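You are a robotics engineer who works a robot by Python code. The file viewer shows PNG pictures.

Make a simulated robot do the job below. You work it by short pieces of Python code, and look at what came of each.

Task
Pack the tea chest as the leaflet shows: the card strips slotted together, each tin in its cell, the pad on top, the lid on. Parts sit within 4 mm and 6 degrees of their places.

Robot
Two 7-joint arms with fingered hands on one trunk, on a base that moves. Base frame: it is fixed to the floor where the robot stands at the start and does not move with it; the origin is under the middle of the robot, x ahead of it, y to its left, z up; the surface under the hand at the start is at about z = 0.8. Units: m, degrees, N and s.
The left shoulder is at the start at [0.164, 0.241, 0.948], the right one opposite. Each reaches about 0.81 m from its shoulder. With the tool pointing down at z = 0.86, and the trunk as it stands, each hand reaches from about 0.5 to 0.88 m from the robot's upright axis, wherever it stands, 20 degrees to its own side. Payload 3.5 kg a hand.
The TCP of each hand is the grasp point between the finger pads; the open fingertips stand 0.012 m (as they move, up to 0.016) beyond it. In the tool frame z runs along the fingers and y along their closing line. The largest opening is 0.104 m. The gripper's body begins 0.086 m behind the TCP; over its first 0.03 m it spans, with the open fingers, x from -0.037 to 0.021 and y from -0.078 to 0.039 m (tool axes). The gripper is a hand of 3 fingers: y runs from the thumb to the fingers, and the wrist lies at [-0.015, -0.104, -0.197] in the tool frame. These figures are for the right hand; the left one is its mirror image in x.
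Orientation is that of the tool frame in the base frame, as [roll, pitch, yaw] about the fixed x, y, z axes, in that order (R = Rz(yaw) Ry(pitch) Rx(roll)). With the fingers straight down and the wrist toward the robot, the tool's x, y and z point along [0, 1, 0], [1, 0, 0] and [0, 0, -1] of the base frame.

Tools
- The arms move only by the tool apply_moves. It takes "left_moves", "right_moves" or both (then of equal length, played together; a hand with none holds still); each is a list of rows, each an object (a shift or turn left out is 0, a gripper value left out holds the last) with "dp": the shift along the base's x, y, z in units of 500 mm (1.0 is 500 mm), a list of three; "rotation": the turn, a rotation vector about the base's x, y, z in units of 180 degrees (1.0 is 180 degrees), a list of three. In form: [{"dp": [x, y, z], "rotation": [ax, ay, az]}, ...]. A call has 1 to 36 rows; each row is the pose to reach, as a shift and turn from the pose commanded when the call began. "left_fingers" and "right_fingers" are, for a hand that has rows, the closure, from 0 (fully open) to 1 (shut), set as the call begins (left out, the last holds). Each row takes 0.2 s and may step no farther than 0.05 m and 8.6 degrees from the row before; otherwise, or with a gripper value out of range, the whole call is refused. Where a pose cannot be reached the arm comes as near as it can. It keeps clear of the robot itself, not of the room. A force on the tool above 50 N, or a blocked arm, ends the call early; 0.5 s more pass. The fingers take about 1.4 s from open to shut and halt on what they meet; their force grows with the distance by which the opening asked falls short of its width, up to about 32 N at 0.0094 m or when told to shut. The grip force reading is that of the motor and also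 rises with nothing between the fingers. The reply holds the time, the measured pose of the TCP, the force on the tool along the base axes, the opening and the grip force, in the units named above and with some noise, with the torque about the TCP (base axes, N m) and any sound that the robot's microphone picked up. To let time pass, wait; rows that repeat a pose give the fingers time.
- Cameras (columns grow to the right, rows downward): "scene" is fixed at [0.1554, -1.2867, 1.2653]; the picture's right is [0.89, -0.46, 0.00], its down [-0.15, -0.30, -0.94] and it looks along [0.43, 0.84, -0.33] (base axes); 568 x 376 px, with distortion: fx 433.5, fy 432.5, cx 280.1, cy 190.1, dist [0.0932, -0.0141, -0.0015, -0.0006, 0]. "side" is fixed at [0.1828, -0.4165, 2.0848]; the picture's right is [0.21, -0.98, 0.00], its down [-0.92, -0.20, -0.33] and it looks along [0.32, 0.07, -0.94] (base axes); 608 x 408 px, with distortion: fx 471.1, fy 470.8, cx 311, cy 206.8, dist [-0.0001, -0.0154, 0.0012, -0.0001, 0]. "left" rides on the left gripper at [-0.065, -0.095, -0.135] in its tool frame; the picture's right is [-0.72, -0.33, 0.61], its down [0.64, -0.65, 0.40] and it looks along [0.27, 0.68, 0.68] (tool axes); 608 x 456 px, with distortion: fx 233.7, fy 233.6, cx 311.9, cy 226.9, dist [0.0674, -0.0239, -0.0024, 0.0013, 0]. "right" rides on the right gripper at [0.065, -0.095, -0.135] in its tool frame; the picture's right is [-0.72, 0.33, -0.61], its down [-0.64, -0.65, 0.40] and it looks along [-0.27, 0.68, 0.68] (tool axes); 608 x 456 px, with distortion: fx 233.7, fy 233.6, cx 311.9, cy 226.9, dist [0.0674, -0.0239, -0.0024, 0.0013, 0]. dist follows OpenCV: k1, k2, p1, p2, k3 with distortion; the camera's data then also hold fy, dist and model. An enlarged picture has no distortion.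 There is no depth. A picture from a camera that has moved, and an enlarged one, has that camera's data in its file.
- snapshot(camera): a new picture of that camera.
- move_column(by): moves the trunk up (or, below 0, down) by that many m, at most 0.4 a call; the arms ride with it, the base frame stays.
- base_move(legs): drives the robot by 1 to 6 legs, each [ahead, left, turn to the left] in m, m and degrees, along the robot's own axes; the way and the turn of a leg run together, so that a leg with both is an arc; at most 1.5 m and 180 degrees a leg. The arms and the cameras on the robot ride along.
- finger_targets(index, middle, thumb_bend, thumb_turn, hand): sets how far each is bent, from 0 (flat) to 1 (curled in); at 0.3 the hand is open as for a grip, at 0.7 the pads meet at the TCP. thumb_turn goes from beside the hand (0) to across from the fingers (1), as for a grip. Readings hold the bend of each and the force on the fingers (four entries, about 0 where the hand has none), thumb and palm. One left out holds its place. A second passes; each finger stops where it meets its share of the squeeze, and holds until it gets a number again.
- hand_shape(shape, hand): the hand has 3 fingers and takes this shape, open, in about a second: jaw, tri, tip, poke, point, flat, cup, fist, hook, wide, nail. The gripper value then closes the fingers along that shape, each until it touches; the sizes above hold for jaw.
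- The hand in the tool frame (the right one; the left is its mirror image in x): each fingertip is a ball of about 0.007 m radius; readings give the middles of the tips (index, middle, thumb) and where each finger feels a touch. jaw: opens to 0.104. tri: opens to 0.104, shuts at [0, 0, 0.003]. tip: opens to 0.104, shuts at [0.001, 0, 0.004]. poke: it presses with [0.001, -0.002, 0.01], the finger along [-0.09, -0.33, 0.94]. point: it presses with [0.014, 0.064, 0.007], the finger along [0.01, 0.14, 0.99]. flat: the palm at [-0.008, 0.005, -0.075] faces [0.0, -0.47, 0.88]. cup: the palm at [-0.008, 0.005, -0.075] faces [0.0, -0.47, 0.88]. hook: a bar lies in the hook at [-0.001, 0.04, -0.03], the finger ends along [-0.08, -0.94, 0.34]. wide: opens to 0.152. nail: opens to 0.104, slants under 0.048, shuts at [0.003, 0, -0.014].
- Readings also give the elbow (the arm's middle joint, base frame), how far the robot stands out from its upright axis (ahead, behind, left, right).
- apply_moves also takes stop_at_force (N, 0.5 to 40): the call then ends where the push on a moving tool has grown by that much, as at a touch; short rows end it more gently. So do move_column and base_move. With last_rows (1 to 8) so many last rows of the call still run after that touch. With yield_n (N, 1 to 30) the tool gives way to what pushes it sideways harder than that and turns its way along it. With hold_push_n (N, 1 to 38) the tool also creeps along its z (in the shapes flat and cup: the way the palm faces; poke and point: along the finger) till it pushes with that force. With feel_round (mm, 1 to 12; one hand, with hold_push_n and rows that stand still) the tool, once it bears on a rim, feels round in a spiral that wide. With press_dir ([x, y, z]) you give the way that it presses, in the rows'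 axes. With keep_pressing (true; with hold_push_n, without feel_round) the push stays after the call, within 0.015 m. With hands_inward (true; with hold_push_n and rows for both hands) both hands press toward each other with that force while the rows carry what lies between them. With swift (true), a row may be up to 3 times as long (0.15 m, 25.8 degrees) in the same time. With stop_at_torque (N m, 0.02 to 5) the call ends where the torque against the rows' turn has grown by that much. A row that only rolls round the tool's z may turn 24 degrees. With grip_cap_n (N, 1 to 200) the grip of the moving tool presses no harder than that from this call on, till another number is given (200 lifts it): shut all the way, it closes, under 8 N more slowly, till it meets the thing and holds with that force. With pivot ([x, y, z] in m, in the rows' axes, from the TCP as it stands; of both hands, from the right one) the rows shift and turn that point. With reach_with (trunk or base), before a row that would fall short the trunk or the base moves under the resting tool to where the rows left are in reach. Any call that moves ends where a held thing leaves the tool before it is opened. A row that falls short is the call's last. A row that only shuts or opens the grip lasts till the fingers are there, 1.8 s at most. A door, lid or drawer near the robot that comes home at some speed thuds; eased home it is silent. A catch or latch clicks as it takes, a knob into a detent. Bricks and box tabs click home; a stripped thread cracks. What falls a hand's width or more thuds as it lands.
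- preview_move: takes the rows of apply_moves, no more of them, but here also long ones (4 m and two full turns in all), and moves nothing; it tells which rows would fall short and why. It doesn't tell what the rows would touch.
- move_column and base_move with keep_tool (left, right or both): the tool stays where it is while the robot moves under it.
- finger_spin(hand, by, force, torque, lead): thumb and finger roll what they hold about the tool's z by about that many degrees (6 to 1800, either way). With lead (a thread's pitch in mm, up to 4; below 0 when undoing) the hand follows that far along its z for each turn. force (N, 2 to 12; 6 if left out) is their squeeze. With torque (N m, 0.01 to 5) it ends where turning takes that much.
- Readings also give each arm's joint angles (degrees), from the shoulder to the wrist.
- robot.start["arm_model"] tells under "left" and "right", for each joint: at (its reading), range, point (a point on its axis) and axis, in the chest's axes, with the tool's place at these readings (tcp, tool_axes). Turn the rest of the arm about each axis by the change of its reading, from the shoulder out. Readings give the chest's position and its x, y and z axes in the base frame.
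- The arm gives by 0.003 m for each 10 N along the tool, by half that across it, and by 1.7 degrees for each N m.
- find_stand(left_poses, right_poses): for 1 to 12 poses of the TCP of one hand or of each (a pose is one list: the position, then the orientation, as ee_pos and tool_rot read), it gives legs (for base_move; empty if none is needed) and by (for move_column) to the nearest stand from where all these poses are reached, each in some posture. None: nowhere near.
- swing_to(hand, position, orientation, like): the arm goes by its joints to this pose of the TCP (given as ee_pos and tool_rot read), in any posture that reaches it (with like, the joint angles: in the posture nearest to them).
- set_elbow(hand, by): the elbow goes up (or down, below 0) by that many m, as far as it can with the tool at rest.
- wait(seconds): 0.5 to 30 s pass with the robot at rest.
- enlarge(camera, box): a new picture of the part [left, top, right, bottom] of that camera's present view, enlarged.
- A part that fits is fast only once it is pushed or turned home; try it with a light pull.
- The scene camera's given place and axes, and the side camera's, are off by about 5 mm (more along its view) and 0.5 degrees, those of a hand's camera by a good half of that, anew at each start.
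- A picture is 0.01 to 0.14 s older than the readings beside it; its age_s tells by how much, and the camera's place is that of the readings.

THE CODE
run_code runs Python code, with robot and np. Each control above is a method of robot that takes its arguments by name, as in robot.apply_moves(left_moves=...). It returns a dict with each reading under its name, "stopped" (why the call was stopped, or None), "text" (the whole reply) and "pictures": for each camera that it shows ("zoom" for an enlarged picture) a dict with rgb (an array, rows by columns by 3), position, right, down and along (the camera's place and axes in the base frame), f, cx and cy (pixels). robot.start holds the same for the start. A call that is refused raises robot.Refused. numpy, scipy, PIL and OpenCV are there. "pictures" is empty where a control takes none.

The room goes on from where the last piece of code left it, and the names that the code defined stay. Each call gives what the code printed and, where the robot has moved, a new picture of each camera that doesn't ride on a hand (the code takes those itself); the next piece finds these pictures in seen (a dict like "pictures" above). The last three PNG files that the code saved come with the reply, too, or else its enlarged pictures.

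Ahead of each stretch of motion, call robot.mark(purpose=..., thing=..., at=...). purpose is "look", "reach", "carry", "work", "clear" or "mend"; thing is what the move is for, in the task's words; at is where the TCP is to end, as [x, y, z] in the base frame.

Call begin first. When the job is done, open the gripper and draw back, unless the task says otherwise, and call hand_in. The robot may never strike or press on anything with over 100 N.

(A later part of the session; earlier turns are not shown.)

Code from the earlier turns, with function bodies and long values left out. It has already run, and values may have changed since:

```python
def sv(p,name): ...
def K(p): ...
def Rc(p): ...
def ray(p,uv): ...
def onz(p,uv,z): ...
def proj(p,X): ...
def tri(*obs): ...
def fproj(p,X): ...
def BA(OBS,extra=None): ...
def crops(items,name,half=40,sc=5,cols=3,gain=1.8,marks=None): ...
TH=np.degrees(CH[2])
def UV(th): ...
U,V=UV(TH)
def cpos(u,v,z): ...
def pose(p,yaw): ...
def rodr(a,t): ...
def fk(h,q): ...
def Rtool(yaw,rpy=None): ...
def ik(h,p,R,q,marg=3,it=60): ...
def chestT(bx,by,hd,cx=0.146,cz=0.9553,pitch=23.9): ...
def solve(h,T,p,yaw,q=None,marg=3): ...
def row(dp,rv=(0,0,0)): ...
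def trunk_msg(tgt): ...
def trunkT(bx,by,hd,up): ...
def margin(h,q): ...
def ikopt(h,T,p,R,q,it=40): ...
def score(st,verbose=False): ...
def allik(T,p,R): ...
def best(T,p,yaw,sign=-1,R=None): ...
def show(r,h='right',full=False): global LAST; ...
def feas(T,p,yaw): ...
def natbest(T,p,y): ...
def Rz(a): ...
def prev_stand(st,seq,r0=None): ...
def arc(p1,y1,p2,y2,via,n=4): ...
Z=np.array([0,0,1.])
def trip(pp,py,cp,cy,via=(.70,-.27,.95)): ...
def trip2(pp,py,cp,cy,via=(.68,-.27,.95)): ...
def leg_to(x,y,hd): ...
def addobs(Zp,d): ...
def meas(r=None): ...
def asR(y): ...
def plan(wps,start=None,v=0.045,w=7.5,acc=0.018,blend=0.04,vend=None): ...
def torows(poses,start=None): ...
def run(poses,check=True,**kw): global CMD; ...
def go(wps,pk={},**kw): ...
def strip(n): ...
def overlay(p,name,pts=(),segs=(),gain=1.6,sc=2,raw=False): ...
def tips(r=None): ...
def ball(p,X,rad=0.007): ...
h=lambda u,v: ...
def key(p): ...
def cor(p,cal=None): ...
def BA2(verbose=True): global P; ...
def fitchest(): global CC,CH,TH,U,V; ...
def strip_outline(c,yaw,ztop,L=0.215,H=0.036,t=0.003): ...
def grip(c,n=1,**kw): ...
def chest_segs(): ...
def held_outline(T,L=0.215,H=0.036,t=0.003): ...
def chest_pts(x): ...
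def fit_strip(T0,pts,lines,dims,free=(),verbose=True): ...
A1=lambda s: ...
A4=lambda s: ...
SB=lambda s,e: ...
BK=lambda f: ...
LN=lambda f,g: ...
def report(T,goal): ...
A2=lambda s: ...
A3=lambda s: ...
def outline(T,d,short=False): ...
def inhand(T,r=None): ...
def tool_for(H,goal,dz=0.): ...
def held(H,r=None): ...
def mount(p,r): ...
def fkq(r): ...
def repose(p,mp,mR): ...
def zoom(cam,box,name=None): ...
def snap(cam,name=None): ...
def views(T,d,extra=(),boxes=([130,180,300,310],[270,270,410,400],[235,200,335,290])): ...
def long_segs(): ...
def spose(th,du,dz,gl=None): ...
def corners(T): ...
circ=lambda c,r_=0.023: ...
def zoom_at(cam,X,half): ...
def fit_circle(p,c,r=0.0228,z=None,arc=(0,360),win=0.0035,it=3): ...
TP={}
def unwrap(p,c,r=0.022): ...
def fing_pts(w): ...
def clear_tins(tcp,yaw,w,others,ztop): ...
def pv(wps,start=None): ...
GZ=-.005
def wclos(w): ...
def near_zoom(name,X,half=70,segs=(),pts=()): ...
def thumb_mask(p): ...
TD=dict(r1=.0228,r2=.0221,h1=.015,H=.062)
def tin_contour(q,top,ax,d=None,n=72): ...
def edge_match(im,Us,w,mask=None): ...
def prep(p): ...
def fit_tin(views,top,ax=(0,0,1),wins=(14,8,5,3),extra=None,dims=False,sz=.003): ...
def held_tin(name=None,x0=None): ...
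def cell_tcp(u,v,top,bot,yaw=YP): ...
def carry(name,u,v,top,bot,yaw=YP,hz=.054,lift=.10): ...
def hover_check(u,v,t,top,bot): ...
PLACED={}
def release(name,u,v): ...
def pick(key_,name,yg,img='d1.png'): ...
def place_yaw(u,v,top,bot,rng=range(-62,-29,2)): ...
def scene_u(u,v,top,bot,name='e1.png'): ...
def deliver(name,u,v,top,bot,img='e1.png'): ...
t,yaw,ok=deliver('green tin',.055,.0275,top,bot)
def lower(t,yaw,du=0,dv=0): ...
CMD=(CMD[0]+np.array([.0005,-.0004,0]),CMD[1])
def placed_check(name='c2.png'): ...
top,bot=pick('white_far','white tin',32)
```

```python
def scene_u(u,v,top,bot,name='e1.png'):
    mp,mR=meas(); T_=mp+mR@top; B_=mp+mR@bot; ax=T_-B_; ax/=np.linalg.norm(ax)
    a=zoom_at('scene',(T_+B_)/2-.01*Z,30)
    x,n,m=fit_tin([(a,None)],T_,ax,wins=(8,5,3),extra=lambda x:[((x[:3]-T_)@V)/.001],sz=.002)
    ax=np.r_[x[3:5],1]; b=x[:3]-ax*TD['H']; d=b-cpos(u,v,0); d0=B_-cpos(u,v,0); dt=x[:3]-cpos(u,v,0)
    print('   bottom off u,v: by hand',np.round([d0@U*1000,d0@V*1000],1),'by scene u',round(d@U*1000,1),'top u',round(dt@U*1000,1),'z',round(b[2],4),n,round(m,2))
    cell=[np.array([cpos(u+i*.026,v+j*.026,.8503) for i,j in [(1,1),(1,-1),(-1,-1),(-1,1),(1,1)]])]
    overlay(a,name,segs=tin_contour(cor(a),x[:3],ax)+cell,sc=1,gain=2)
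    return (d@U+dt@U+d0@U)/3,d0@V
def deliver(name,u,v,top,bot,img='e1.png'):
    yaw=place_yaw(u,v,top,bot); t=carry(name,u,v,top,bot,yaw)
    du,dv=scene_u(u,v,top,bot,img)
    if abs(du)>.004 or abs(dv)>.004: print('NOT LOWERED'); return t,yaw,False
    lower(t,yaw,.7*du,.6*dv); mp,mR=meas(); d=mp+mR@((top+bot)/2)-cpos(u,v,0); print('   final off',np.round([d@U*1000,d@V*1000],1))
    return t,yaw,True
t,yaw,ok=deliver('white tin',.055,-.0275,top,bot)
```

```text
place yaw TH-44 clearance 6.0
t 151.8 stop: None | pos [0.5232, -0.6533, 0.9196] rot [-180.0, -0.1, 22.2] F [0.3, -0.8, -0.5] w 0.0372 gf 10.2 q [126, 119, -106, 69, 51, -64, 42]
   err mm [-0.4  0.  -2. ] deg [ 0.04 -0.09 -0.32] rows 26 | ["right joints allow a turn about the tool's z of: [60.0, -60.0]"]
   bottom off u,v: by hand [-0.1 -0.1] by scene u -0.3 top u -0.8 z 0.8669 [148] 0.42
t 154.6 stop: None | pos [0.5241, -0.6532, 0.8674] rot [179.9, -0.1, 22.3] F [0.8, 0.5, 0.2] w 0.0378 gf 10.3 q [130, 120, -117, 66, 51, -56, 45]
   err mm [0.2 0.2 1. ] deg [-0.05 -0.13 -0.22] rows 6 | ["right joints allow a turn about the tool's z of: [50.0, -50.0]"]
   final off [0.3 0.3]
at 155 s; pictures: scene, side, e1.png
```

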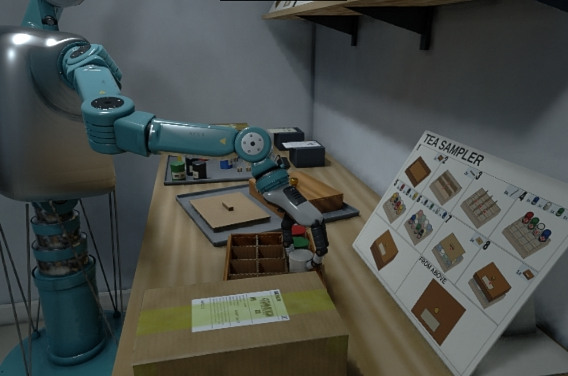

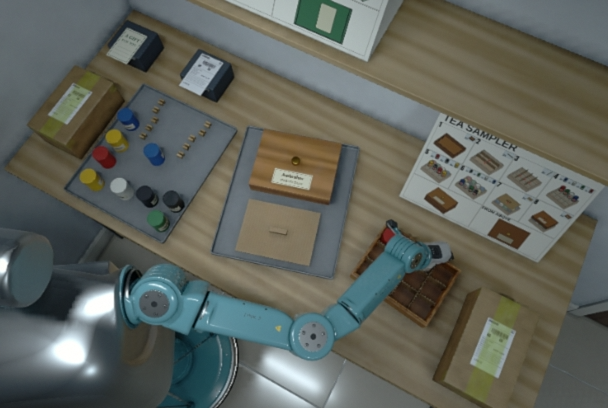

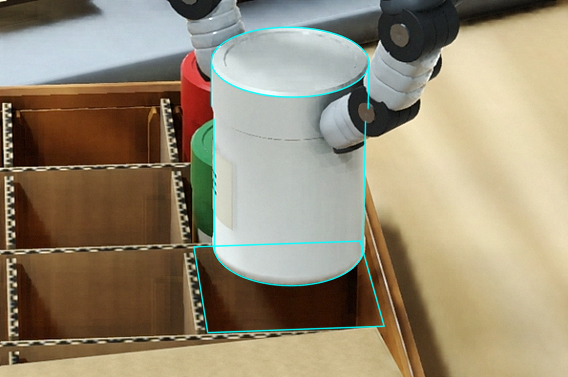

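```python
def sane(top,bot):
    ok=np.linalg.norm((top-bot)[:2])<.0022 and abs(top[0]+.0015)<.005 and abs(top[1])<.003 and -.007<top[2]<-.001
    if not ok: raise RuntimeError('look at the grip')
release('white tin',.055,-.0275)
top,bot=pick('blue_far','blue tin',30)
placed_check(); sane(top,bot)
t,yaw,ok=deliver('blue tin',.055,-.0825,top,bot)
```

```text
t 155.9 stop: None | pos [0.5239, -0.6536, 0.8674] rot [-180.0, -0.1, 22.3] F [-0.7, 0.8, 0.1] w 0.0561 gf 0.0 q [130, 120, -117, 66, 51, -56, 44]
   tips [[0.0073, 0.0341, 0.0039], [-0.0104, 0.0353, 0.0041], [0.0001, -0.0366, 0.0034]] ff [0.1, 0.0, 0.0, 0.0, 0.0, 0.0]
t 162.1 stop: None | pos [0.7676, 0.2821, 0.8601] rot [179.8, -0.4, 119.8] F [0.2, -0.2, -0.1] w 0.0561 gf 0.0 q [96, 7, -111, 56, 69, -43, 54]
   err mm [ 0.8  1.7 -1.4] deg [ 0.45  0.03 -0.2 ] rows 29 | ["right joints allow a turn about the tool's z of: [50.0, -20.0]"]
t 163.3 stop: None | pos [0.7676, 0.2818, 0.86] rot [179.8, -0.4, 119.6] F [-0.4, -0.1, -0.9] w 0.0379 gf 14.6 q [96, 7, -111, 56, 69, -43, 54]
   tips [[0.007, 0.0253, 0.0037], [-0.0106, 0.0273, 0.004], [0.0002, -0.0269, 0.0031]] ff [8.5, 6.2, 0.1, 0.0, 14.8, 0.0]
   held top [-3.   0.4 -4.3] bottom [-3.4 -0.1 57.7] tilt 0.2 [94] 0.29
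   placed off u,v mm (-0.8,2.0) (-2.0,-0.3) (-0.6,-0.7)
   place yaw TH-42 clearance 5.9
t 169.8 stop: None | pos [0.5022, -0.7052, 0.9209] rot [179.7, -0.1, 24.4] F [-0.2, 0.1, 0.1] w 0.0361 gf 15.3 q [132, 116, -104, 50, 55, -59, 23]
   err mm [-0.  -3.1 -0.4] deg [-0.23 -0.22 -0.12] rows 30 | ["right joints allow a turn about the tool's z of: [50.0, -30.0]"]
   bottom off u,v: by hand [ 1.3 -3. ] by scene u -0.1 top u -0.4 z 0.8685 [108] 0.38
t 172.4 stop: None | pos [0.503, -0.7014, 0.8655] rot [179.7, -0.1, 24.4] F [0.1, -0.1, 0.9] w 0.0359 gf 15.3 q [138, 116, -117, 47, 57, -51, 25]
   err mm [ 0.2 -1.  -0.6] deg [-0.23 -0.22 -0.12] rows 6 | ["right joints allow a turn about the tool's z of: [40.0, -20.0]"]
   final off [0.7 0.9]
at 172 s; pictures: scene, side, d1.png, c2.png, e1.png
```

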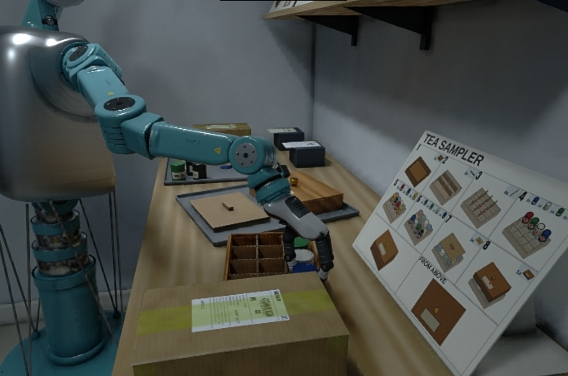

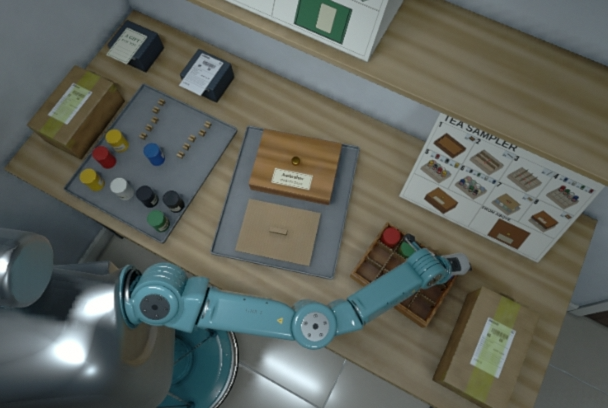

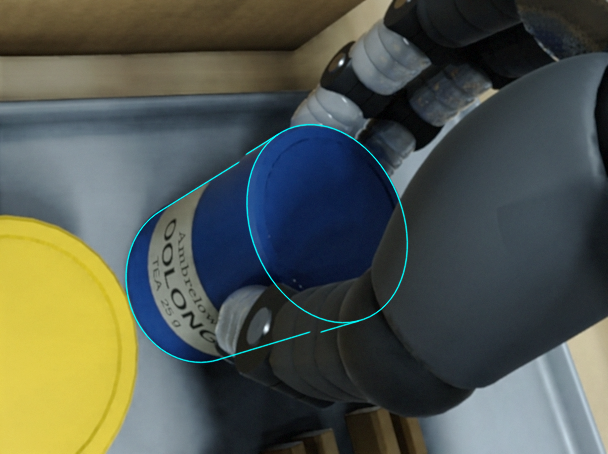

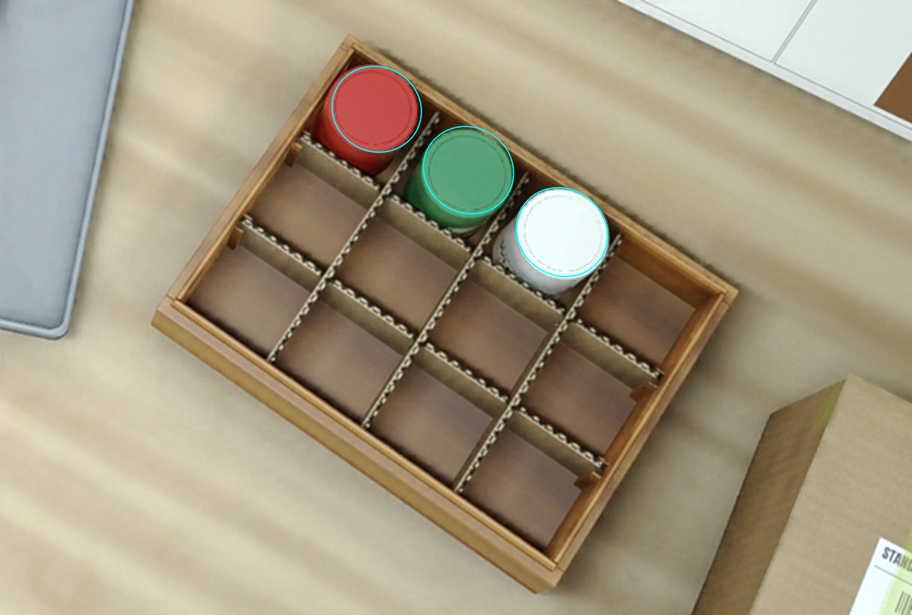

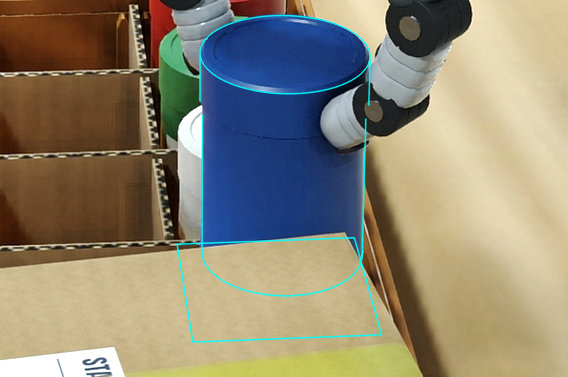

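```python
release('blue tin',.055,-.0825)
top,bot=pick('yellow_far','yellow tin',33)
placed_check(); sane(top,bot)
t,yaw,ok=deliver('yellow tin',0,.0825,top,bot)
```

```text
t 174.0 stop: None | pos [0.5029, -0.7014, 0.8653] rot [179.7, -0.1, 24.4] F [0.5, -0.3, -1.2] w 0.0594 gf 0.0 q [138, 116, -117, 47, 57, -51, 25]
   tips [[0.0054, 0.0361, 0.0035], [-0.0109, 0.0381, 0.0043], [-0.0001, -0.0376, 0.0029]] ff [0.1, 0.0, 0.0, 0.0, 0.0, 0.0]
t 180.4 stop: None | pos [0.6901, 0.2888, 0.8607] rot [179.6, -0.1, 122.7] F [0.2, -0.4, -0.6] w 0.0588 gf 0.0 q [99, 11, -114, 78, 57, -49, 73]
   err mm [-1.5  0.5 -0.8] deg [ 0.3  -0.28 -0.3 ] rows 30 | ["right joints allow a turn about the tool's z of: [70.0, -30.0]"]
t 181.5 stop: None | pos [0.6903, 0.2886, 0.8603] rot [179.6, -0.1, 122.6] F [-0.3, -0.1, 0.5] w 0.0379 gf 15.1 q [99, 11, -114, 78, 56, -49, 73]
   tips [[0.0072, 0.0258, 0.0036], [-0.0106, 0.025, 0.0042], [0.0004, -0.0283, 0.0022]] ff [8.0, 4.7, 0.0, 0.0, 13.0, 0.0]
   held top [-1.9 -0.2 -3.9] bottom [-1.8 -0.6 58.1] tilt 0.2 [73] 0.29
   placed off u,v mm (-0.7,1.9) (-2.1,-0.3) (-0.5,-0.7) (-0.5,0.9)
   place yaw TH-62 clearance 1.7
t 187.2 stop: None | pos [0.516, -0.5304, 0.921] rot [179.7, -0.1, 4.4] F [0.2, -0.4, -0.5] w 0.0374 gf 14.8 q [128, 126, -110, 104, 38, -92, 80]
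   err mm [-0.5  0.2 -0.7] deg [-0.29 -0.12 -0.12] rows 26 | ["right joints allow a turn about the tool's z of: [110.0, -150.0]"]
   bottom off u,v: by hand [-0.3 -0.1] by scene u -0.6 top u -0.6 z 0.866 [134] 0.4
t 189.9 stop: None | pos [0.5184, -0.5316, 0.8665] rot [179.7, -0.2, 4.4] F [0.9, 0.6, 1.3] w 0.0374 gf 15.1 q [130, 127, -120, 100, 34, -84, 85]
   err mm [ 1.6 -1.  -0. ] deg [-0.28 -0.22 -0.12] rows 6 | ["right joints allow a turn about the tool's z of: [110.0, -140.0]"]
   final off [ 2.3 -0.3]
at 190 s; pictures: scene, side, d1.png, c2.png, e1.png
```

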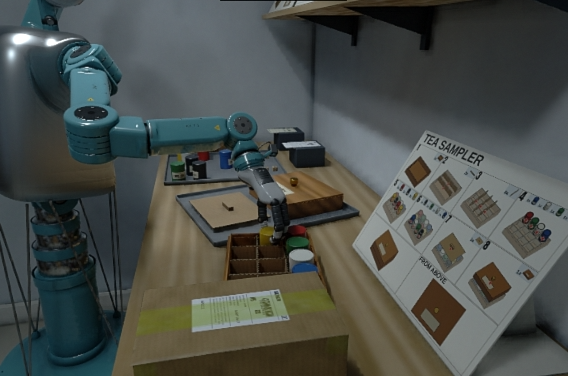

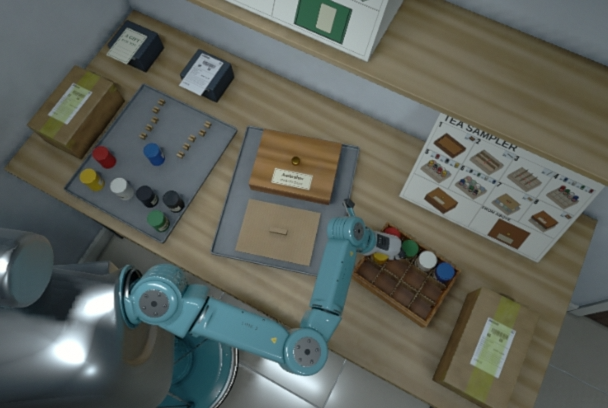

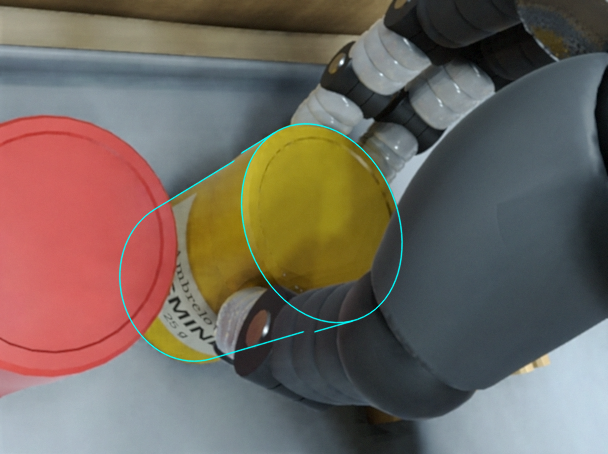

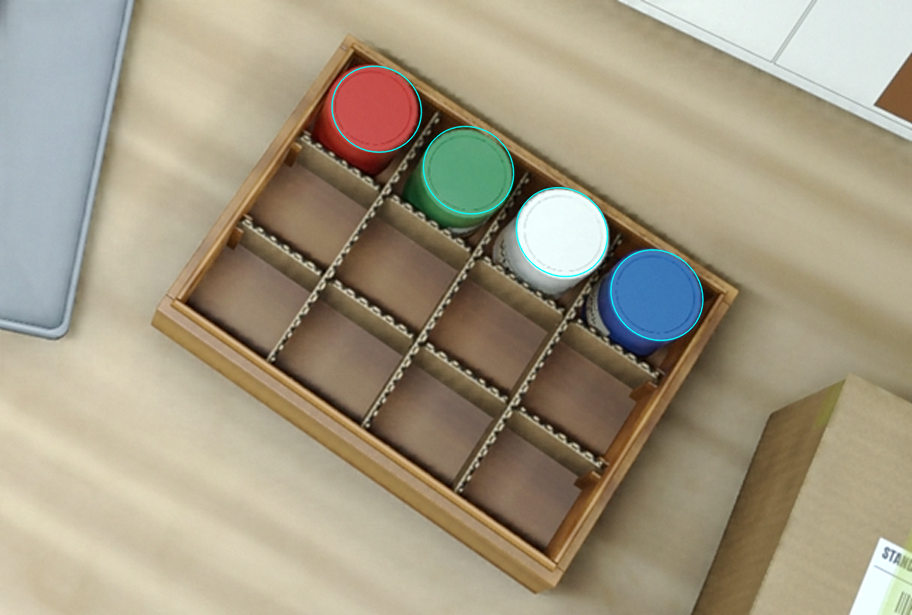

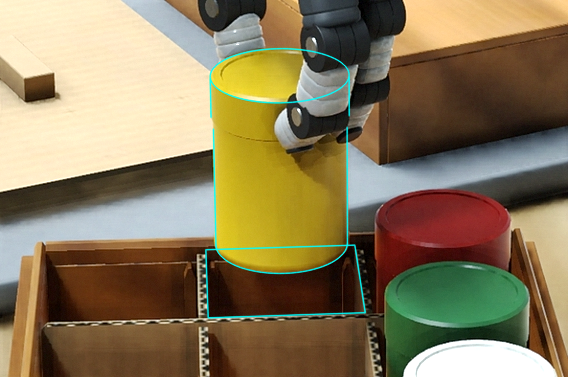

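```python
hover_check(0,.0825,t,top,bot)
tp=np.array([-.002,0,-.004]); bt=np.array([-.002,0,.058])
ds=list(range(-74,-29,4)); print(' '*22,*[f'{d:5d}' for d in ds])
pl=dict(PLACED)
for u,v in [(0,.0825),(0,.0275),(0,-.0825)]:
    for w in (.042,.050,.054,.058):
        print(f'{u:6.3f}{v:7.4f} w {w:.3f} ',*[f'{1000*clear_tins(cell_tcp(u,v,tp,bt,TH+d),TH+d,w,list(pl.values()),.8716):5.1f}' for d in ds])
    pl[u,v]=cpos(u,v,.8716)
    if v==.0275: pl[0,-.0275]=cpos(0,-.0275,.8716)
```

```text
bottom off (u,v) mm [ 2.5 -0.2] z 0.8084
                         -74   -70   -66   -62   -58   -54   -50   -46   -42   -38   -34   -30
 0.000 0.0825 w 0.042   11.6  10.2   9.2   8.5   7.8   5.7   3.4   1.1  -1.2  -3.3  -5.1  -6.7
 0.000 0.0825 w 0.050    9.3   7.7   6.4   5.6   5.1   5.0   3.3   0.8  -1.8  -4.3  -6.7  -8.8
 0.000 0.0825 w 0.054    8.2   6.4   5.0   4.0   3.5   3.4   3.3   0.8  -2.0  -4.7  -7.3  -9.7
 0.000 0.0825 w 0.058    7.1   5.2   3.7   2.6   2.0   1.8   2.1   0.8  -2.0  -4.9  -7.7 -10.4
 0.000 0.0275 w 0.042   -4.6  -3.6  -2.3  -0.8   0.9   2.7   3.4   1.1  -1.2  -3.3  -5.1  -6.7
 0.000 0.0275 w 0.050   -7.5  -6.3  -4.8  -3.0  -1.0   1.2   3.3   0.8  -1.8  -4.3  -6.7  -8.8
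 0.000 0.0275 w 0.054   -9.1  -7.6  -5.9  -3.9  -1.7   0.6   3.1   0.8  -2.0  -4.7  -7.3  -9.7
 0.000 0.0275 w 0.058  -10.7  -8.9  -6.9  -4.7  -2.3   0.2   2.1   0.8  -2.0  -4.9  -7.7 -10.4
 0.000-0.0825 w 0.042   -4.6  -3.6  -2.3  -0.8   0.9   2.7   3.4   1.1  -1.2  -3.3  -5.1  -6.7
 0.000-0.0825 w 0.050   -7.5  -6.3  -4.8  -3.0  -1.0   1.2   3.3   0.8  -1.8  -4.3  -6.7  -8.8
 0.000-0.0825 w 0.054   -9.1  -7.6  -5.9  -3.9  -1.7   0.6   3.1   0.8  -2.0  -4.7  -7.3  -9.7
 0.000-0.0825 w 0.058  -10.7  -8.9  -6.9  -4.7  -2.3   0.2   2.8   0.8  -2.0  -4.9  -7.7 -10.4
at 190 s; pictures: e1.png, e2.png
```

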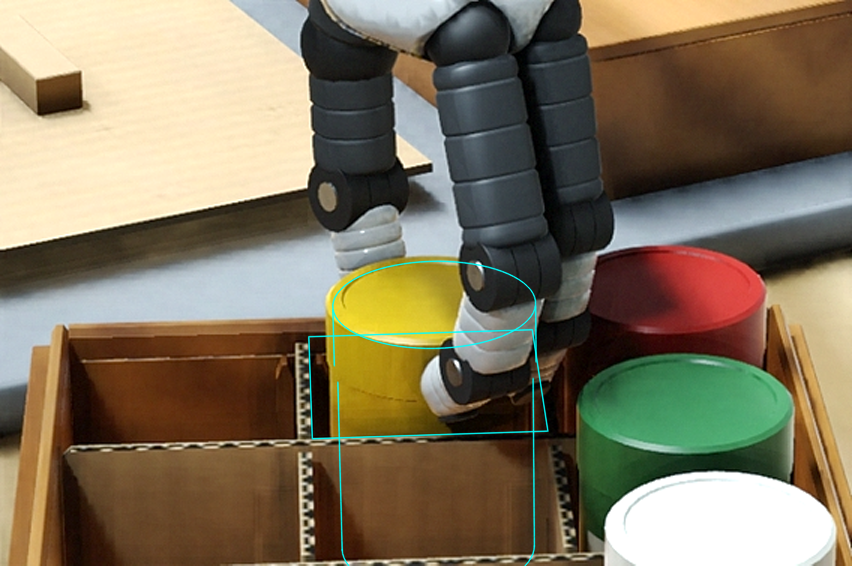

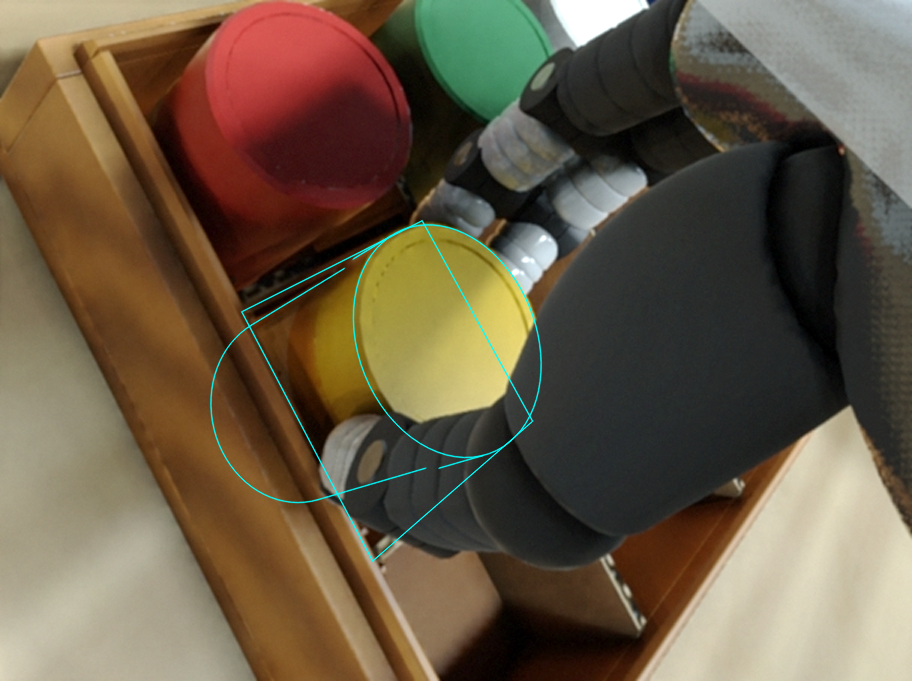

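```python
p0,R0=CMD
for k in ['green_near','black_r']:
    for y in (-50,-20,10,40,60):
        g=TP[k]+[0,0,-.005]
        t_=pv([(p0+.08*Z,R0),([.63,-.25,.95],(y-85)/2),(g+.075*Z,y),(g,y),(g+.1*Z,y)])
        print(k,y,t_.split('\n')[0][:400])
for k in ['green_near','black_r']:
    for y in (-20,20,45):
        g=TP[k]+[0,0,-.005]
        print(k,y,robot.find_stand(right_poses=[list(g)+[180,0,90+y],list(g+.1*Z)+[180,0,90+y],list(cpos(-.055,-.0825,.867))+[180,0,90-73],list(cpos(-.055,-.0825,.96))+[180,0,90-73]])['text'].split('\n')[0][:200])
```

```text
green_near -50 right hand would fall short: row 3, 4, 5 (row 3: joint 6, 7 at its end (1 is at the shoulder); short by 0.1 m and 4.0 degrees; another posture of the arm reaches the last pose; with reach_with the robot looks for a place from which the rows are in reach)
green_near -20 right hand would fall short: row 3, 4, 5 (row 3: joint 4 at its end (1 is at the shoulder); short by 0.25 m and 22.0 degrees; another posture of the arm reaches the last pose; with reach_with the robot looks for a place from which the rows are in reach)
green_near 10 right hand would fall short: row 3, 4, 5 (row 3: joint 4 at its end (1 is at the shoulder); short by 0.278 m and 36.0 degrees; the last pose is in reach with the trunk moved by 0.1 m; with reach_with the robot looks for a place from which the rows are in reach)
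green_near 40 right hand would fall short: row 3, 4, 5 (row 3: joint 4 at its end (1 is at the shoulder); short by 0.273 m and 46.0 degrees; the last pose is in reach with the trunk moved by 0.1 m; with reach_with the robot looks for a place from which the rows are in reach)
green_near 60 right hand would fall short: row 3, 4, 5 (row 3: joint 4 at its end (1 is at the shoulder); short by 0.25 m and 48.0 degrees; the last pose is in reach with the trunk moved by 0.1 m; with reach_with the robot looks for a place from which the rows are in reach)
black_r -50 every row is in reach
black_r -20 every row is in reach
black_r 10 right hand would fall short: row 3, 4, 5 (row 3: joint 4 at its end (1 is at the shoulder); short by 0.199 m and 29.0 degrees; the last pose is in reach with the trunk moved by 0.05 m; with reach_with the robot looks for a place from which the rows are in reach)
black_r 40 right hand would fall short: row 3, 4, 5 (row 3: joint 4 at its end (1 is at the shoulder); short by 0.185 m and 35.0 degrees; the last pose is in reach with the trunk moved by 0.05 m; with reach_with the robot looks for a place from which the rows are in reach)
black_r 60 every row is in reach
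green_near -20 legs: [[0.0, -0.075, 0.0]]
green_near 20 legs: [[0.0, -0.075, 0.0]]
green_near 45 legs: [[-0.075, -0.075, 0.0]]
black_r -20 legs: [[0.0, -0.075, 0.0]]
black_r 20 legs: [[0.0, -0.075, 0.0]]
black_r 45 legs: [[0.0, -0.075, 0.0]]
at 190 s; pictures: scene, side
```

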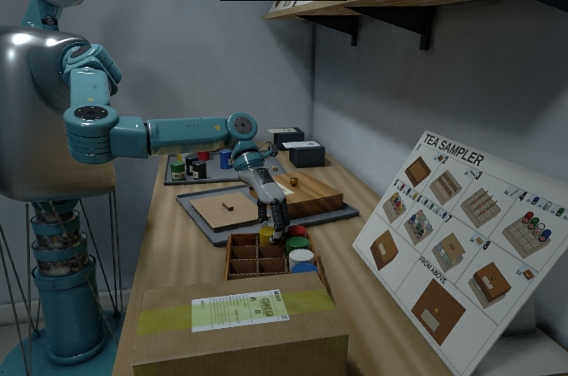

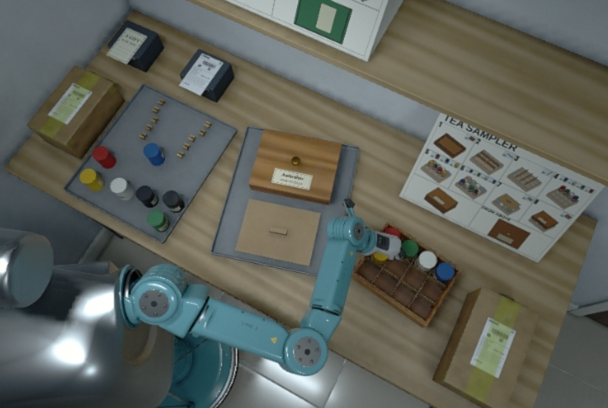

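```python
WO=.056
PM={}
def placed_check(name='c2.png'):
    a=zoom('side',[345,215,470,332]); o=[]
    for (u,v),c in PLACED.items():
        cc,rr=fit_circle(a,c,arc=(0,360),win=.003); d=cc-c; o.append('(%.1f,%.1f)'%(d@U*1000,d@V*1000)); PM[u,v]=cc if np.linalg.norm(d)<.004 else c
    print('   placed off u,v mm',*o); overlay(a,name,segs=[circ(c,.0228) for c in PM.values()],sc=1.5)
def place_yaw(u,v,top,bot,rng=range(-70,-29,1)):
    o=[(min(.005,*[clear_tins(cell_tcp(u,v,top,bot,TH+d),TH+d,w,list(PM.values()),.8716) for w in (.042,WO+.001)])-abs(d+50)*2e-5,d) for d in rng]
    m,d=max(o); print('   place yaw TH%+d clearance %.1f'%(d,m*1000)); return TH+d
def chain_ok(key_,yg,u,v,yaw=TH-50):
    p0,R0=CMD; y0=np.degrees(np.arctan2(R0[1,1],R0[0,1])); g=TP[key_]+[0,0,GZ]; t=cpos(u,v,.867)
    m=(p0+g)/2; m2=(g+t)/2
    s=pv([(p0+.065*Z,R0),([max(m[0]+.04,.63),m[1]-.02,.945],(y0+yg)/2),(g+.075*Z,yg),(g,yg),(g+.10*Z,yg),([max(m2[0]+.04,.63),m2[1]-.02,.975],(yaw+yg)/2),(t+.1*Z,yaw),(t,yaw)]).split('\n')[0]
    if 'every row' not in s: raise RuntimeError(s)
chain_ok('black_l',-5,0,.0275)
release('yellow tin',0,.0825)
top,bot=pick('black_l','black tin',-5)
placed_check(); sane(top,bot)
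t,yaw,ok=deliver('black tin',0,.0275,top,bot)
```

```text
t 191.3 stop: None | pos [0.5175, -0.5315, 0.866] rot [179.7, -0.2, 4.4] F [0.2, 0.1, -0.3] w 0.0562 gf 0.2 q [130, 127, -120, 100, 34, -84, 85]
   tips [[0.0053, 0.0349, 0.0042], [-0.0111, 0.0349, 0.0043], [-0.0005, -0.0366, 0.0028]] ff [0.0, 0.0, 0.1, 0.1, 0.0, 0.1]
t 196.2 stop: None | pos [0.5419, 0.1424, 0.8605] rot [179.8, 0.1, 84.9] F [0.5, 0.4, -0.5] w 0.0564 gf 0.0 q [102, 19, -118, 126, 49, -93, 137]
   err mm [-0.1 -1.2 -1. ] deg [-0.12 -0.19 -0.1 ] rows 23 | ["right joints allow a turn about the tool's z of: [50.0, -90.0]"]
t 197.6 stop: None | pos [0.5422, 0.1423, 0.8608] rot [179.8, 0.1, 84.8] F [0.7, 1.2, 0.6] w 0.0381 gf 15.3 q [102, 19, -118, 126, 49, -93, 137]
   tips [[0.0067, 0.0263, 0.0043], [-0.0109, 0.0262, 0.0043], [0.0004, -0.028, 0.0029]] ff [9.2, 5.3, 0.1, 0.1, 14.0, 0.1]
   held top [-3.   1.8 -3.2] bottom [-1.  -0.3 58.8] tilt 2.5 [97] 0.44
   placed off u,v mm (-1.1,2.0) (-2.1,-0.3) (-0.8,-0.8) (-0.6,0.7) (0.6,-0.2)
Traceback (most recent call last):
  File "code102", line 20, in <module>
    placed_check(); sane(top,bot)
                    ~~~~^^^^^^^^^
  File "code98", line 4, in sane
    if not ok: raise RuntimeError('look at the grip')
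               ^^^^^^^^^^^^^^^^^^^^^^^^^^^^^^^^^^^^^^
RuntimeError: look at the grip
at 198 s; pictures: scene, side, d1.png, c2.png
```

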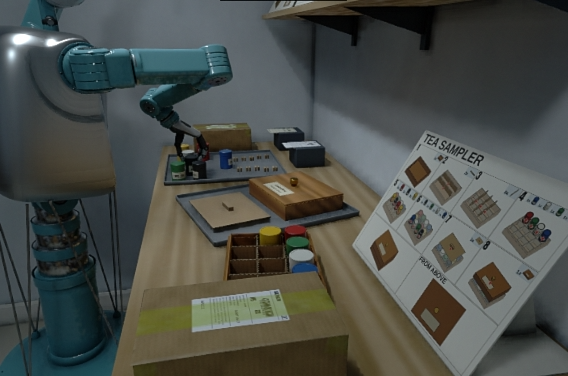

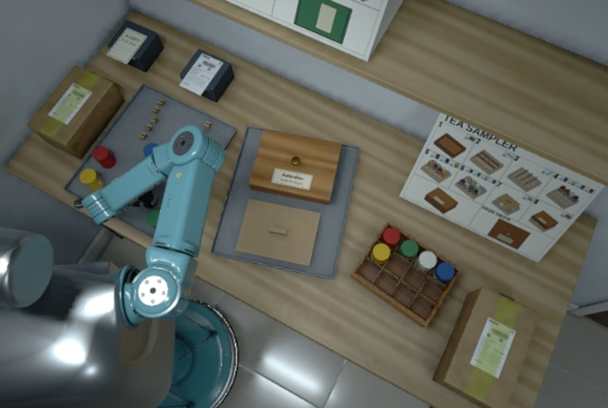

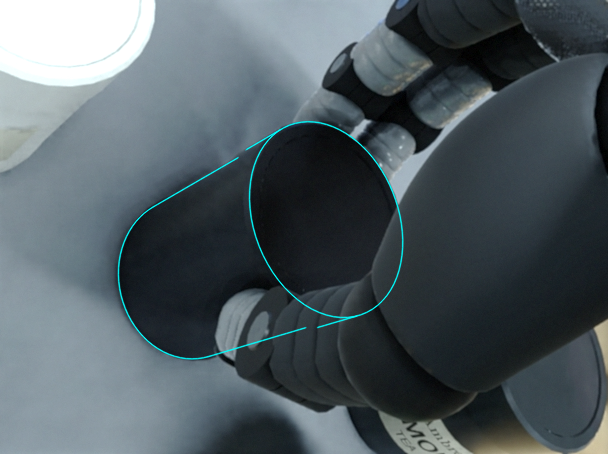

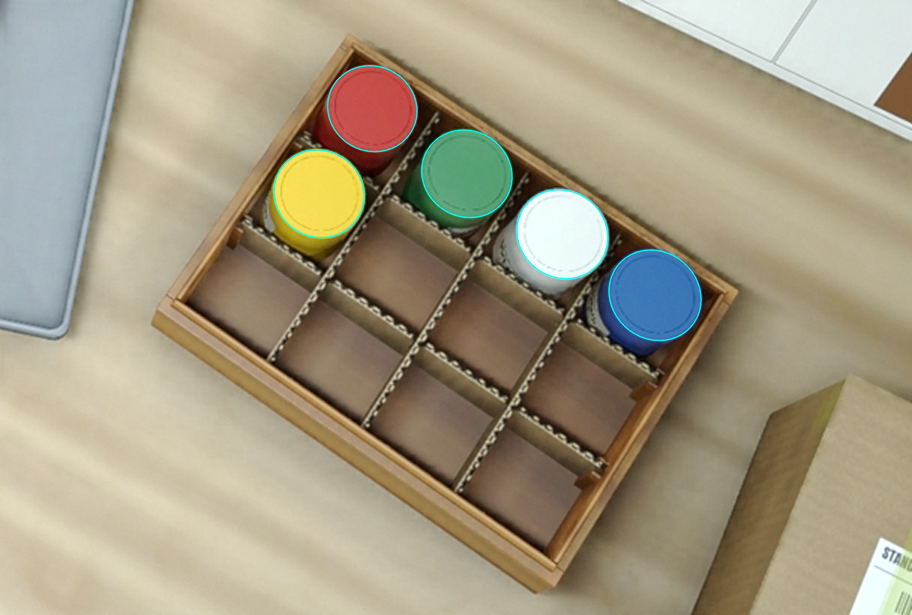

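```python
top=np.array([-.0016,.0002,-.004]); bot=np.array([-.0013,-.0002,.058])
t,yaw,ok=deliver('black tin',0,.0275,top,bot)
hover_check(0,.0275,t,top,bot)
```

```text
place yaw TH-51 clearance 2.4
t 202.7 stop: None | pos [0.4952, -0.5808, 0.9196] rot [180.0, 0.0, 15.4] F [-0.3, 0.1, -0.7] w 0.0376 gf 15.1 q [125, 130, -105, 96, 42, -78, 61]
   err mm [ 1.2 -0.4 -2. ] deg [-0.   -0.   -0.12] rows 24 | ["right joints allow a turn about the tool's z of: [90.0, -110.0]"]
   bottom off u,v: by hand [1.2 0.2] by scene u 2.4 top u 0.1 z 0.8627 [75] 0.76
t 205.4 stop: None | pos [0.4946, -0.5807, 0.8667] rot [180.0, 0.0, 15.4] F [0.2, 0.8, -0.1] w 0.0376 gf 15.2 q [128, 132, -114, 93, 38, -71, 64]
   err mm [ 1.4 -0.5  0.3] deg [ 0.    0.   -0.12] rows 6 | ["right joints allow a turn about the tool's z of: [80.0, -100.0]"]
   final off [ 0.6 -0.2]
   bottom off (u,v) mm [0.6 0.1] z 0.8087
at 205 s; pictures: scene, side, e1.png, e2.png
```

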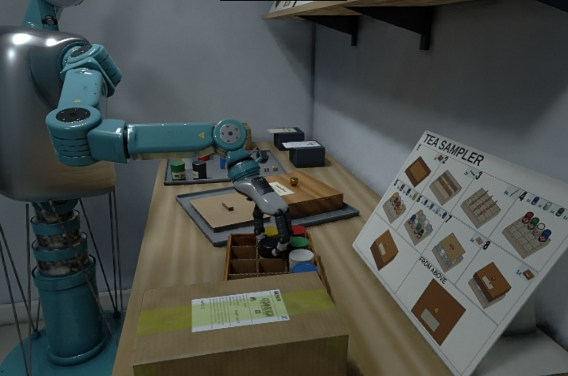

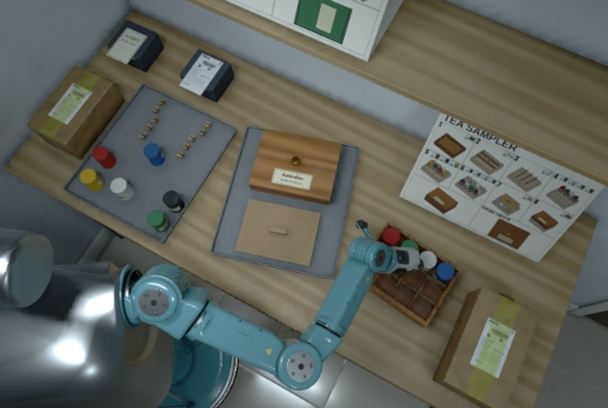

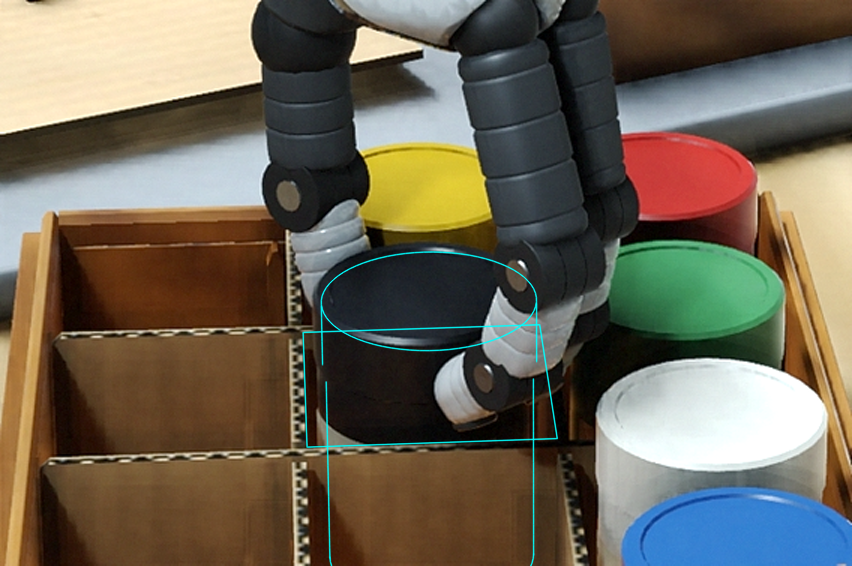

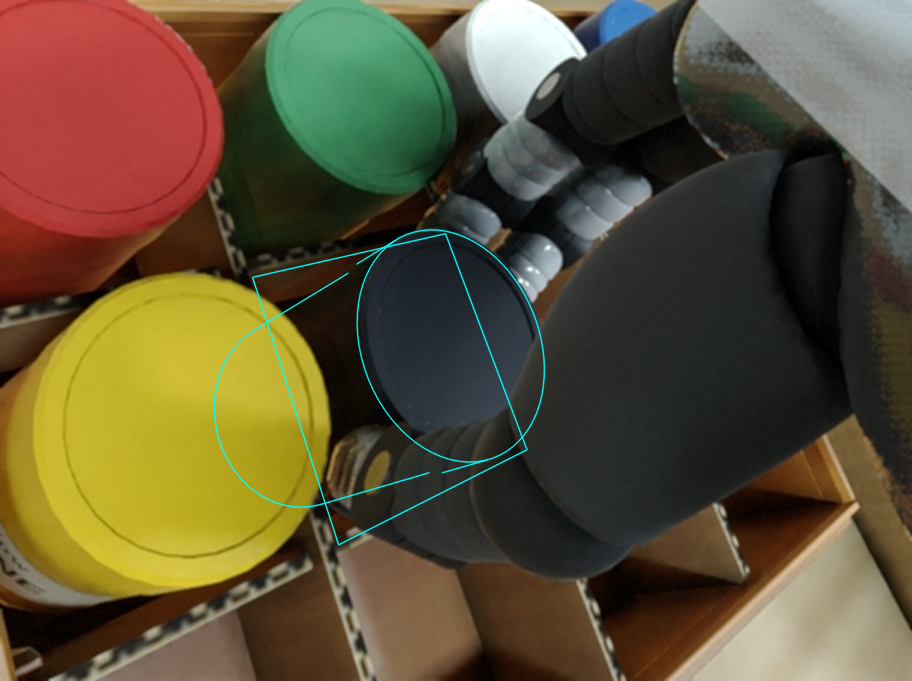

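```python
chain_ok('red_far',28,0,-.0275)
release('black tin',0,.0275)
top,bot=pick('red_far','red tin',28)
placed_check(); sane(top,bot)
t,yaw,ok=deliver('red tin',0,-.0275,top,bot)
```

```text
t 206.8 stop: None | pos [0.4946, -0.5807, 0.8669] rot [180.0, 0.0, 15.4] F [0.8, -0.2, -0.4] w 0.0557 gf 0.1 q [128, 132, -114, 93, 38, -71, 64]
   tips [[0.0063, 0.0351, 0.0039], [-0.0107, 0.0348, 0.0036], [-0.0005, -0.037, 0.0029]] ff [0.0, 0.0, 0.0, 0.0, 0.0, 0.0]
t 212.6 stop: None | pos [0.6326, 0.3068, 0.8597] rot [179.8, -0.2, 117.6] F [0.0, 0.7, 0.7] w 0.0557 gf 0.1 q [99, 6, -113, 86, 51, -60, 89]
   err mm [ 0.4  0.1 -1.8] deg [ 0.27 -0.08 -0.4 ] rows 27 | ["right joints allow a turn about the tool's z of: [80.0, -40.0]"]
t 213.9 stop: None | pos [0.6324, 0.3067, 0.8595] rot [179.8, -0.2, 117.6] F [-0.6, 0.7, -0.2] w 0.0367 gf 15.5 q [99, 7, -113, 86, 51, -60, 89]
   tips [[0.0071, 0.0252, 0.0036], [-0.0113, 0.0268, 0.0034], [0.0, -0.0284, 0.0033]] ff [8.1, 5.4, 0.1, 0.1, 14.5, 0.0]
   held top [-2.3  0.3 -4.7] bottom [-2.3  0.1 57.3] tilt 0.1 [87] 0.49
   placed off u,v mm (-1.0,2.0) (-2.2,-0.3) (-0.8,-0.8) (-0.6,0.8) (0.6,-0.2) (-0.5,-0.3)
   place yaw TH-50 clearance 1.4
t 219.9 stop: None | pos [0.4754, -0.632, 0.9207] rot [179.9, 0.2, 16.4] F [0.4, 0.4, -0.8] w 0.0363 gf 15.4 q [128, 130, -101, 84, 43, -74, 48]
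   err mm [ 2.4 -1.6 -0.2] deg [-0.15  0.16 -0.12] rows 29 | ["right joints allow a turn about the tool's z of: [80.0, -80.0]"]
   bottom off u,v: by hand [ 2.7 -0.7] by scene u 1.4 top u 1.6 z 0.866 [90] 0.52
t 222.7 stop: None | pos [0.4718, -0.63, 0.8652] rot [179.8, 0.1, 16.4] F [0.0, -0.6, -0.2] w 0.0373 gf 14.8 q [133, 132, -111, 81, 40, -66, 50]
   err mm [-0.1 -0.6 -0.5] deg [-0.22  0.04 -0.12] rows 6 | ["right joints allow a turn about the tool's z of: [70.0, -80.0]"]
   final off [-1.1 -0.2]
at 223 s; pictures: scene, side, d1.png, c2.png, e1.png
```

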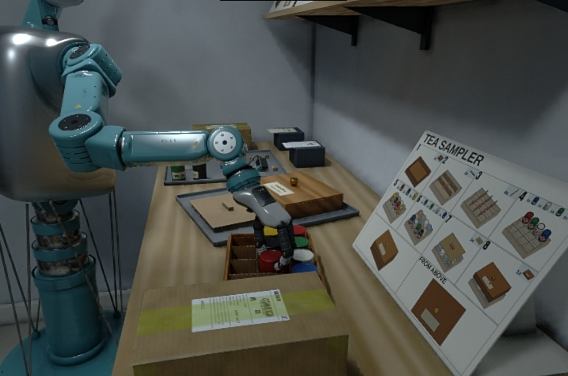

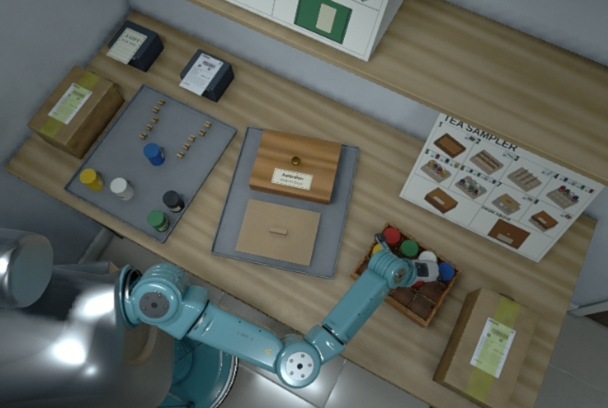

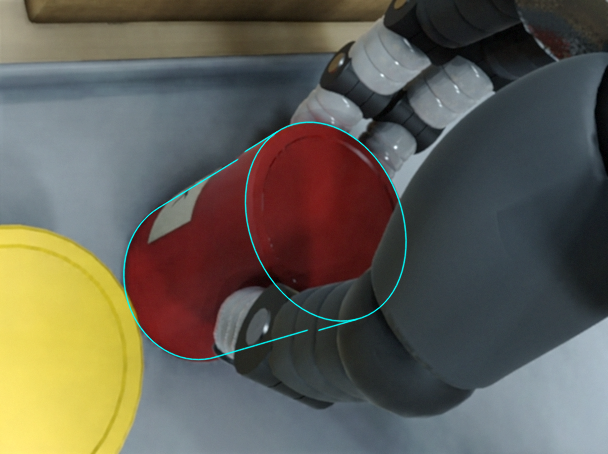

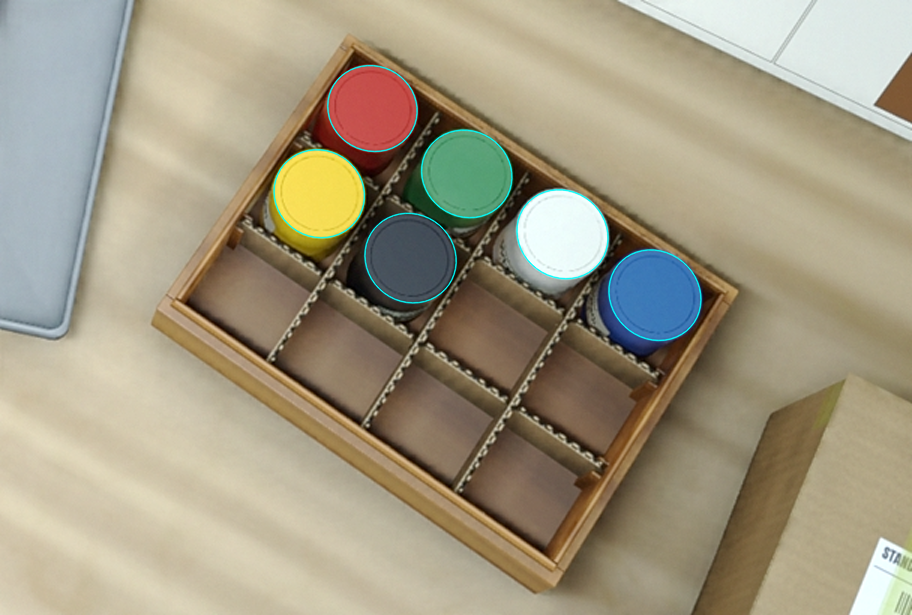

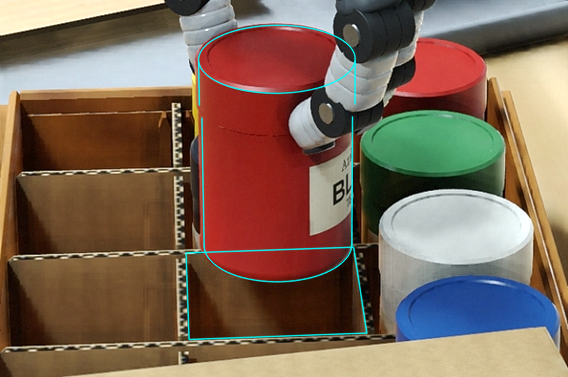

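```python
def lower(t,yaw,du=0,dv=0):
    p0=CMD[0]; c=-du*U-dv*V
    r=go([(p0+c-.006*Z,yaw,.003),(t+c-.002*Z,yaw)],pk=dict(acc=.007),stop_at_force=3)
    if meas(r)[0][2]>t[2]+.004: raise RuntimeError('caught on the way down')
    return r
GZ=-.004
chain_ok('yellow_near',22,0,-.0825)
release('red tin',0,-.0275)
top,bot=pick('yellow_near','yellow tin',22)
placed_check(); sane(top,bot)
t,yaw,ok=deliver('yellow tin',0,-.0825,top,bot)
```

```text
t 223.9 stop: None | pos [0.4717, -0.6299, 0.8652] rot [179.9, 0.1, 16.4] F [0.4, 0.4, 0.3] w 0.0541 gf 0.0 q [133, 132, -111, 81, 40, -66, 50]
   tips [[0.0065, 0.0342, 0.004], [-0.0114, 0.0346, 0.0044], [-0.0007, -0.0356, 0.0028]] ff [0.0, 0.0, 0.1, 0.0, 0.1, 0.0]
t 230.1 stop: None | pos [0.5558, 0.3169, 0.8624] rot [179.8, -0.4, 111.7] F [1.0, -0.3, 0.3] w 0.0543 gf 0.0 q [99, 1, -112, 96, 49, -74, 105]
   err mm [-1.5  1.1 -0.1] deg [ 0.45 -0.04 -0.3 ] rows 29 | ["right joints allow a turn about the tool's z of: [70.0, -60.0]"]
t 231.3 stop: None | pos [0.5556, 0.3168, 0.8623] rot [179.8, -0.4, 111.7] F [0.4, 0.3, -0.1] w 0.0381 gf 15.3 q [99, 1, -112, 96, 49, -74, 105]
   tips [[0.006, 0.0264, 0.0033], [-0.0107, 0.027, 0.0041], [-0.0001, -0.0276, 0.0026]] ff [9.2, 5.6, 0.0, 0.0, 14.8, 0.1]
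   held top [-3.5  1.2 -3. ] bottom [-3.3  1.1 59. ] tilt 0.6 [94] 0.52
   placed off u,v mm (-1.0,2.0) (-2.2,-0.3) (-0.7,-0.8) (-0.6,0.7) (0.6,-0.1) (-0.7,0.1) (-2.0,-0.1)
   place yaw TH-48 clearance 0.7
t 237.6 stop: None | pos [0.4528, -0.6799, 0.9225] rot [-180.0, -0.1, 18.1] F [0.7, -0.2, -0.4] w 0.0369 gf 15.1 q [126, 127, -98, 70, 50, -66, 36]
   err mm [ 1.1 -0.5 -0.1] deg [ 0.03 -0.09 -0.42] rows 30 | ["right joints allow a turn about the tool's z of: [70.0, -60.0]"]
   bottom off u,v: by hand [1.3 0.1] by scene u -0.8 top u -0.7 z 0.874 [100] 0.42
t 240.3 stop: None | pos [0.452, -0.68, 0.8673] rot [179.9, -0.1, 18.0] F [-0.6, -0.3, 2.5] w 0.0369 gf 15.4 q [130, 128, -108, 66, 48, -58, 38]
   err mm [ 0.3 -0.5  0.7] deg [-0.06 -0.13 -0.52] rows 6 | ["right joints allow a turn about the tool's z of: [60.0, -50.0]"]
   final off [ 0.5 -0.4]
at 240 s; pictures: scene, side, d1.png, c2.png, e1.png
```

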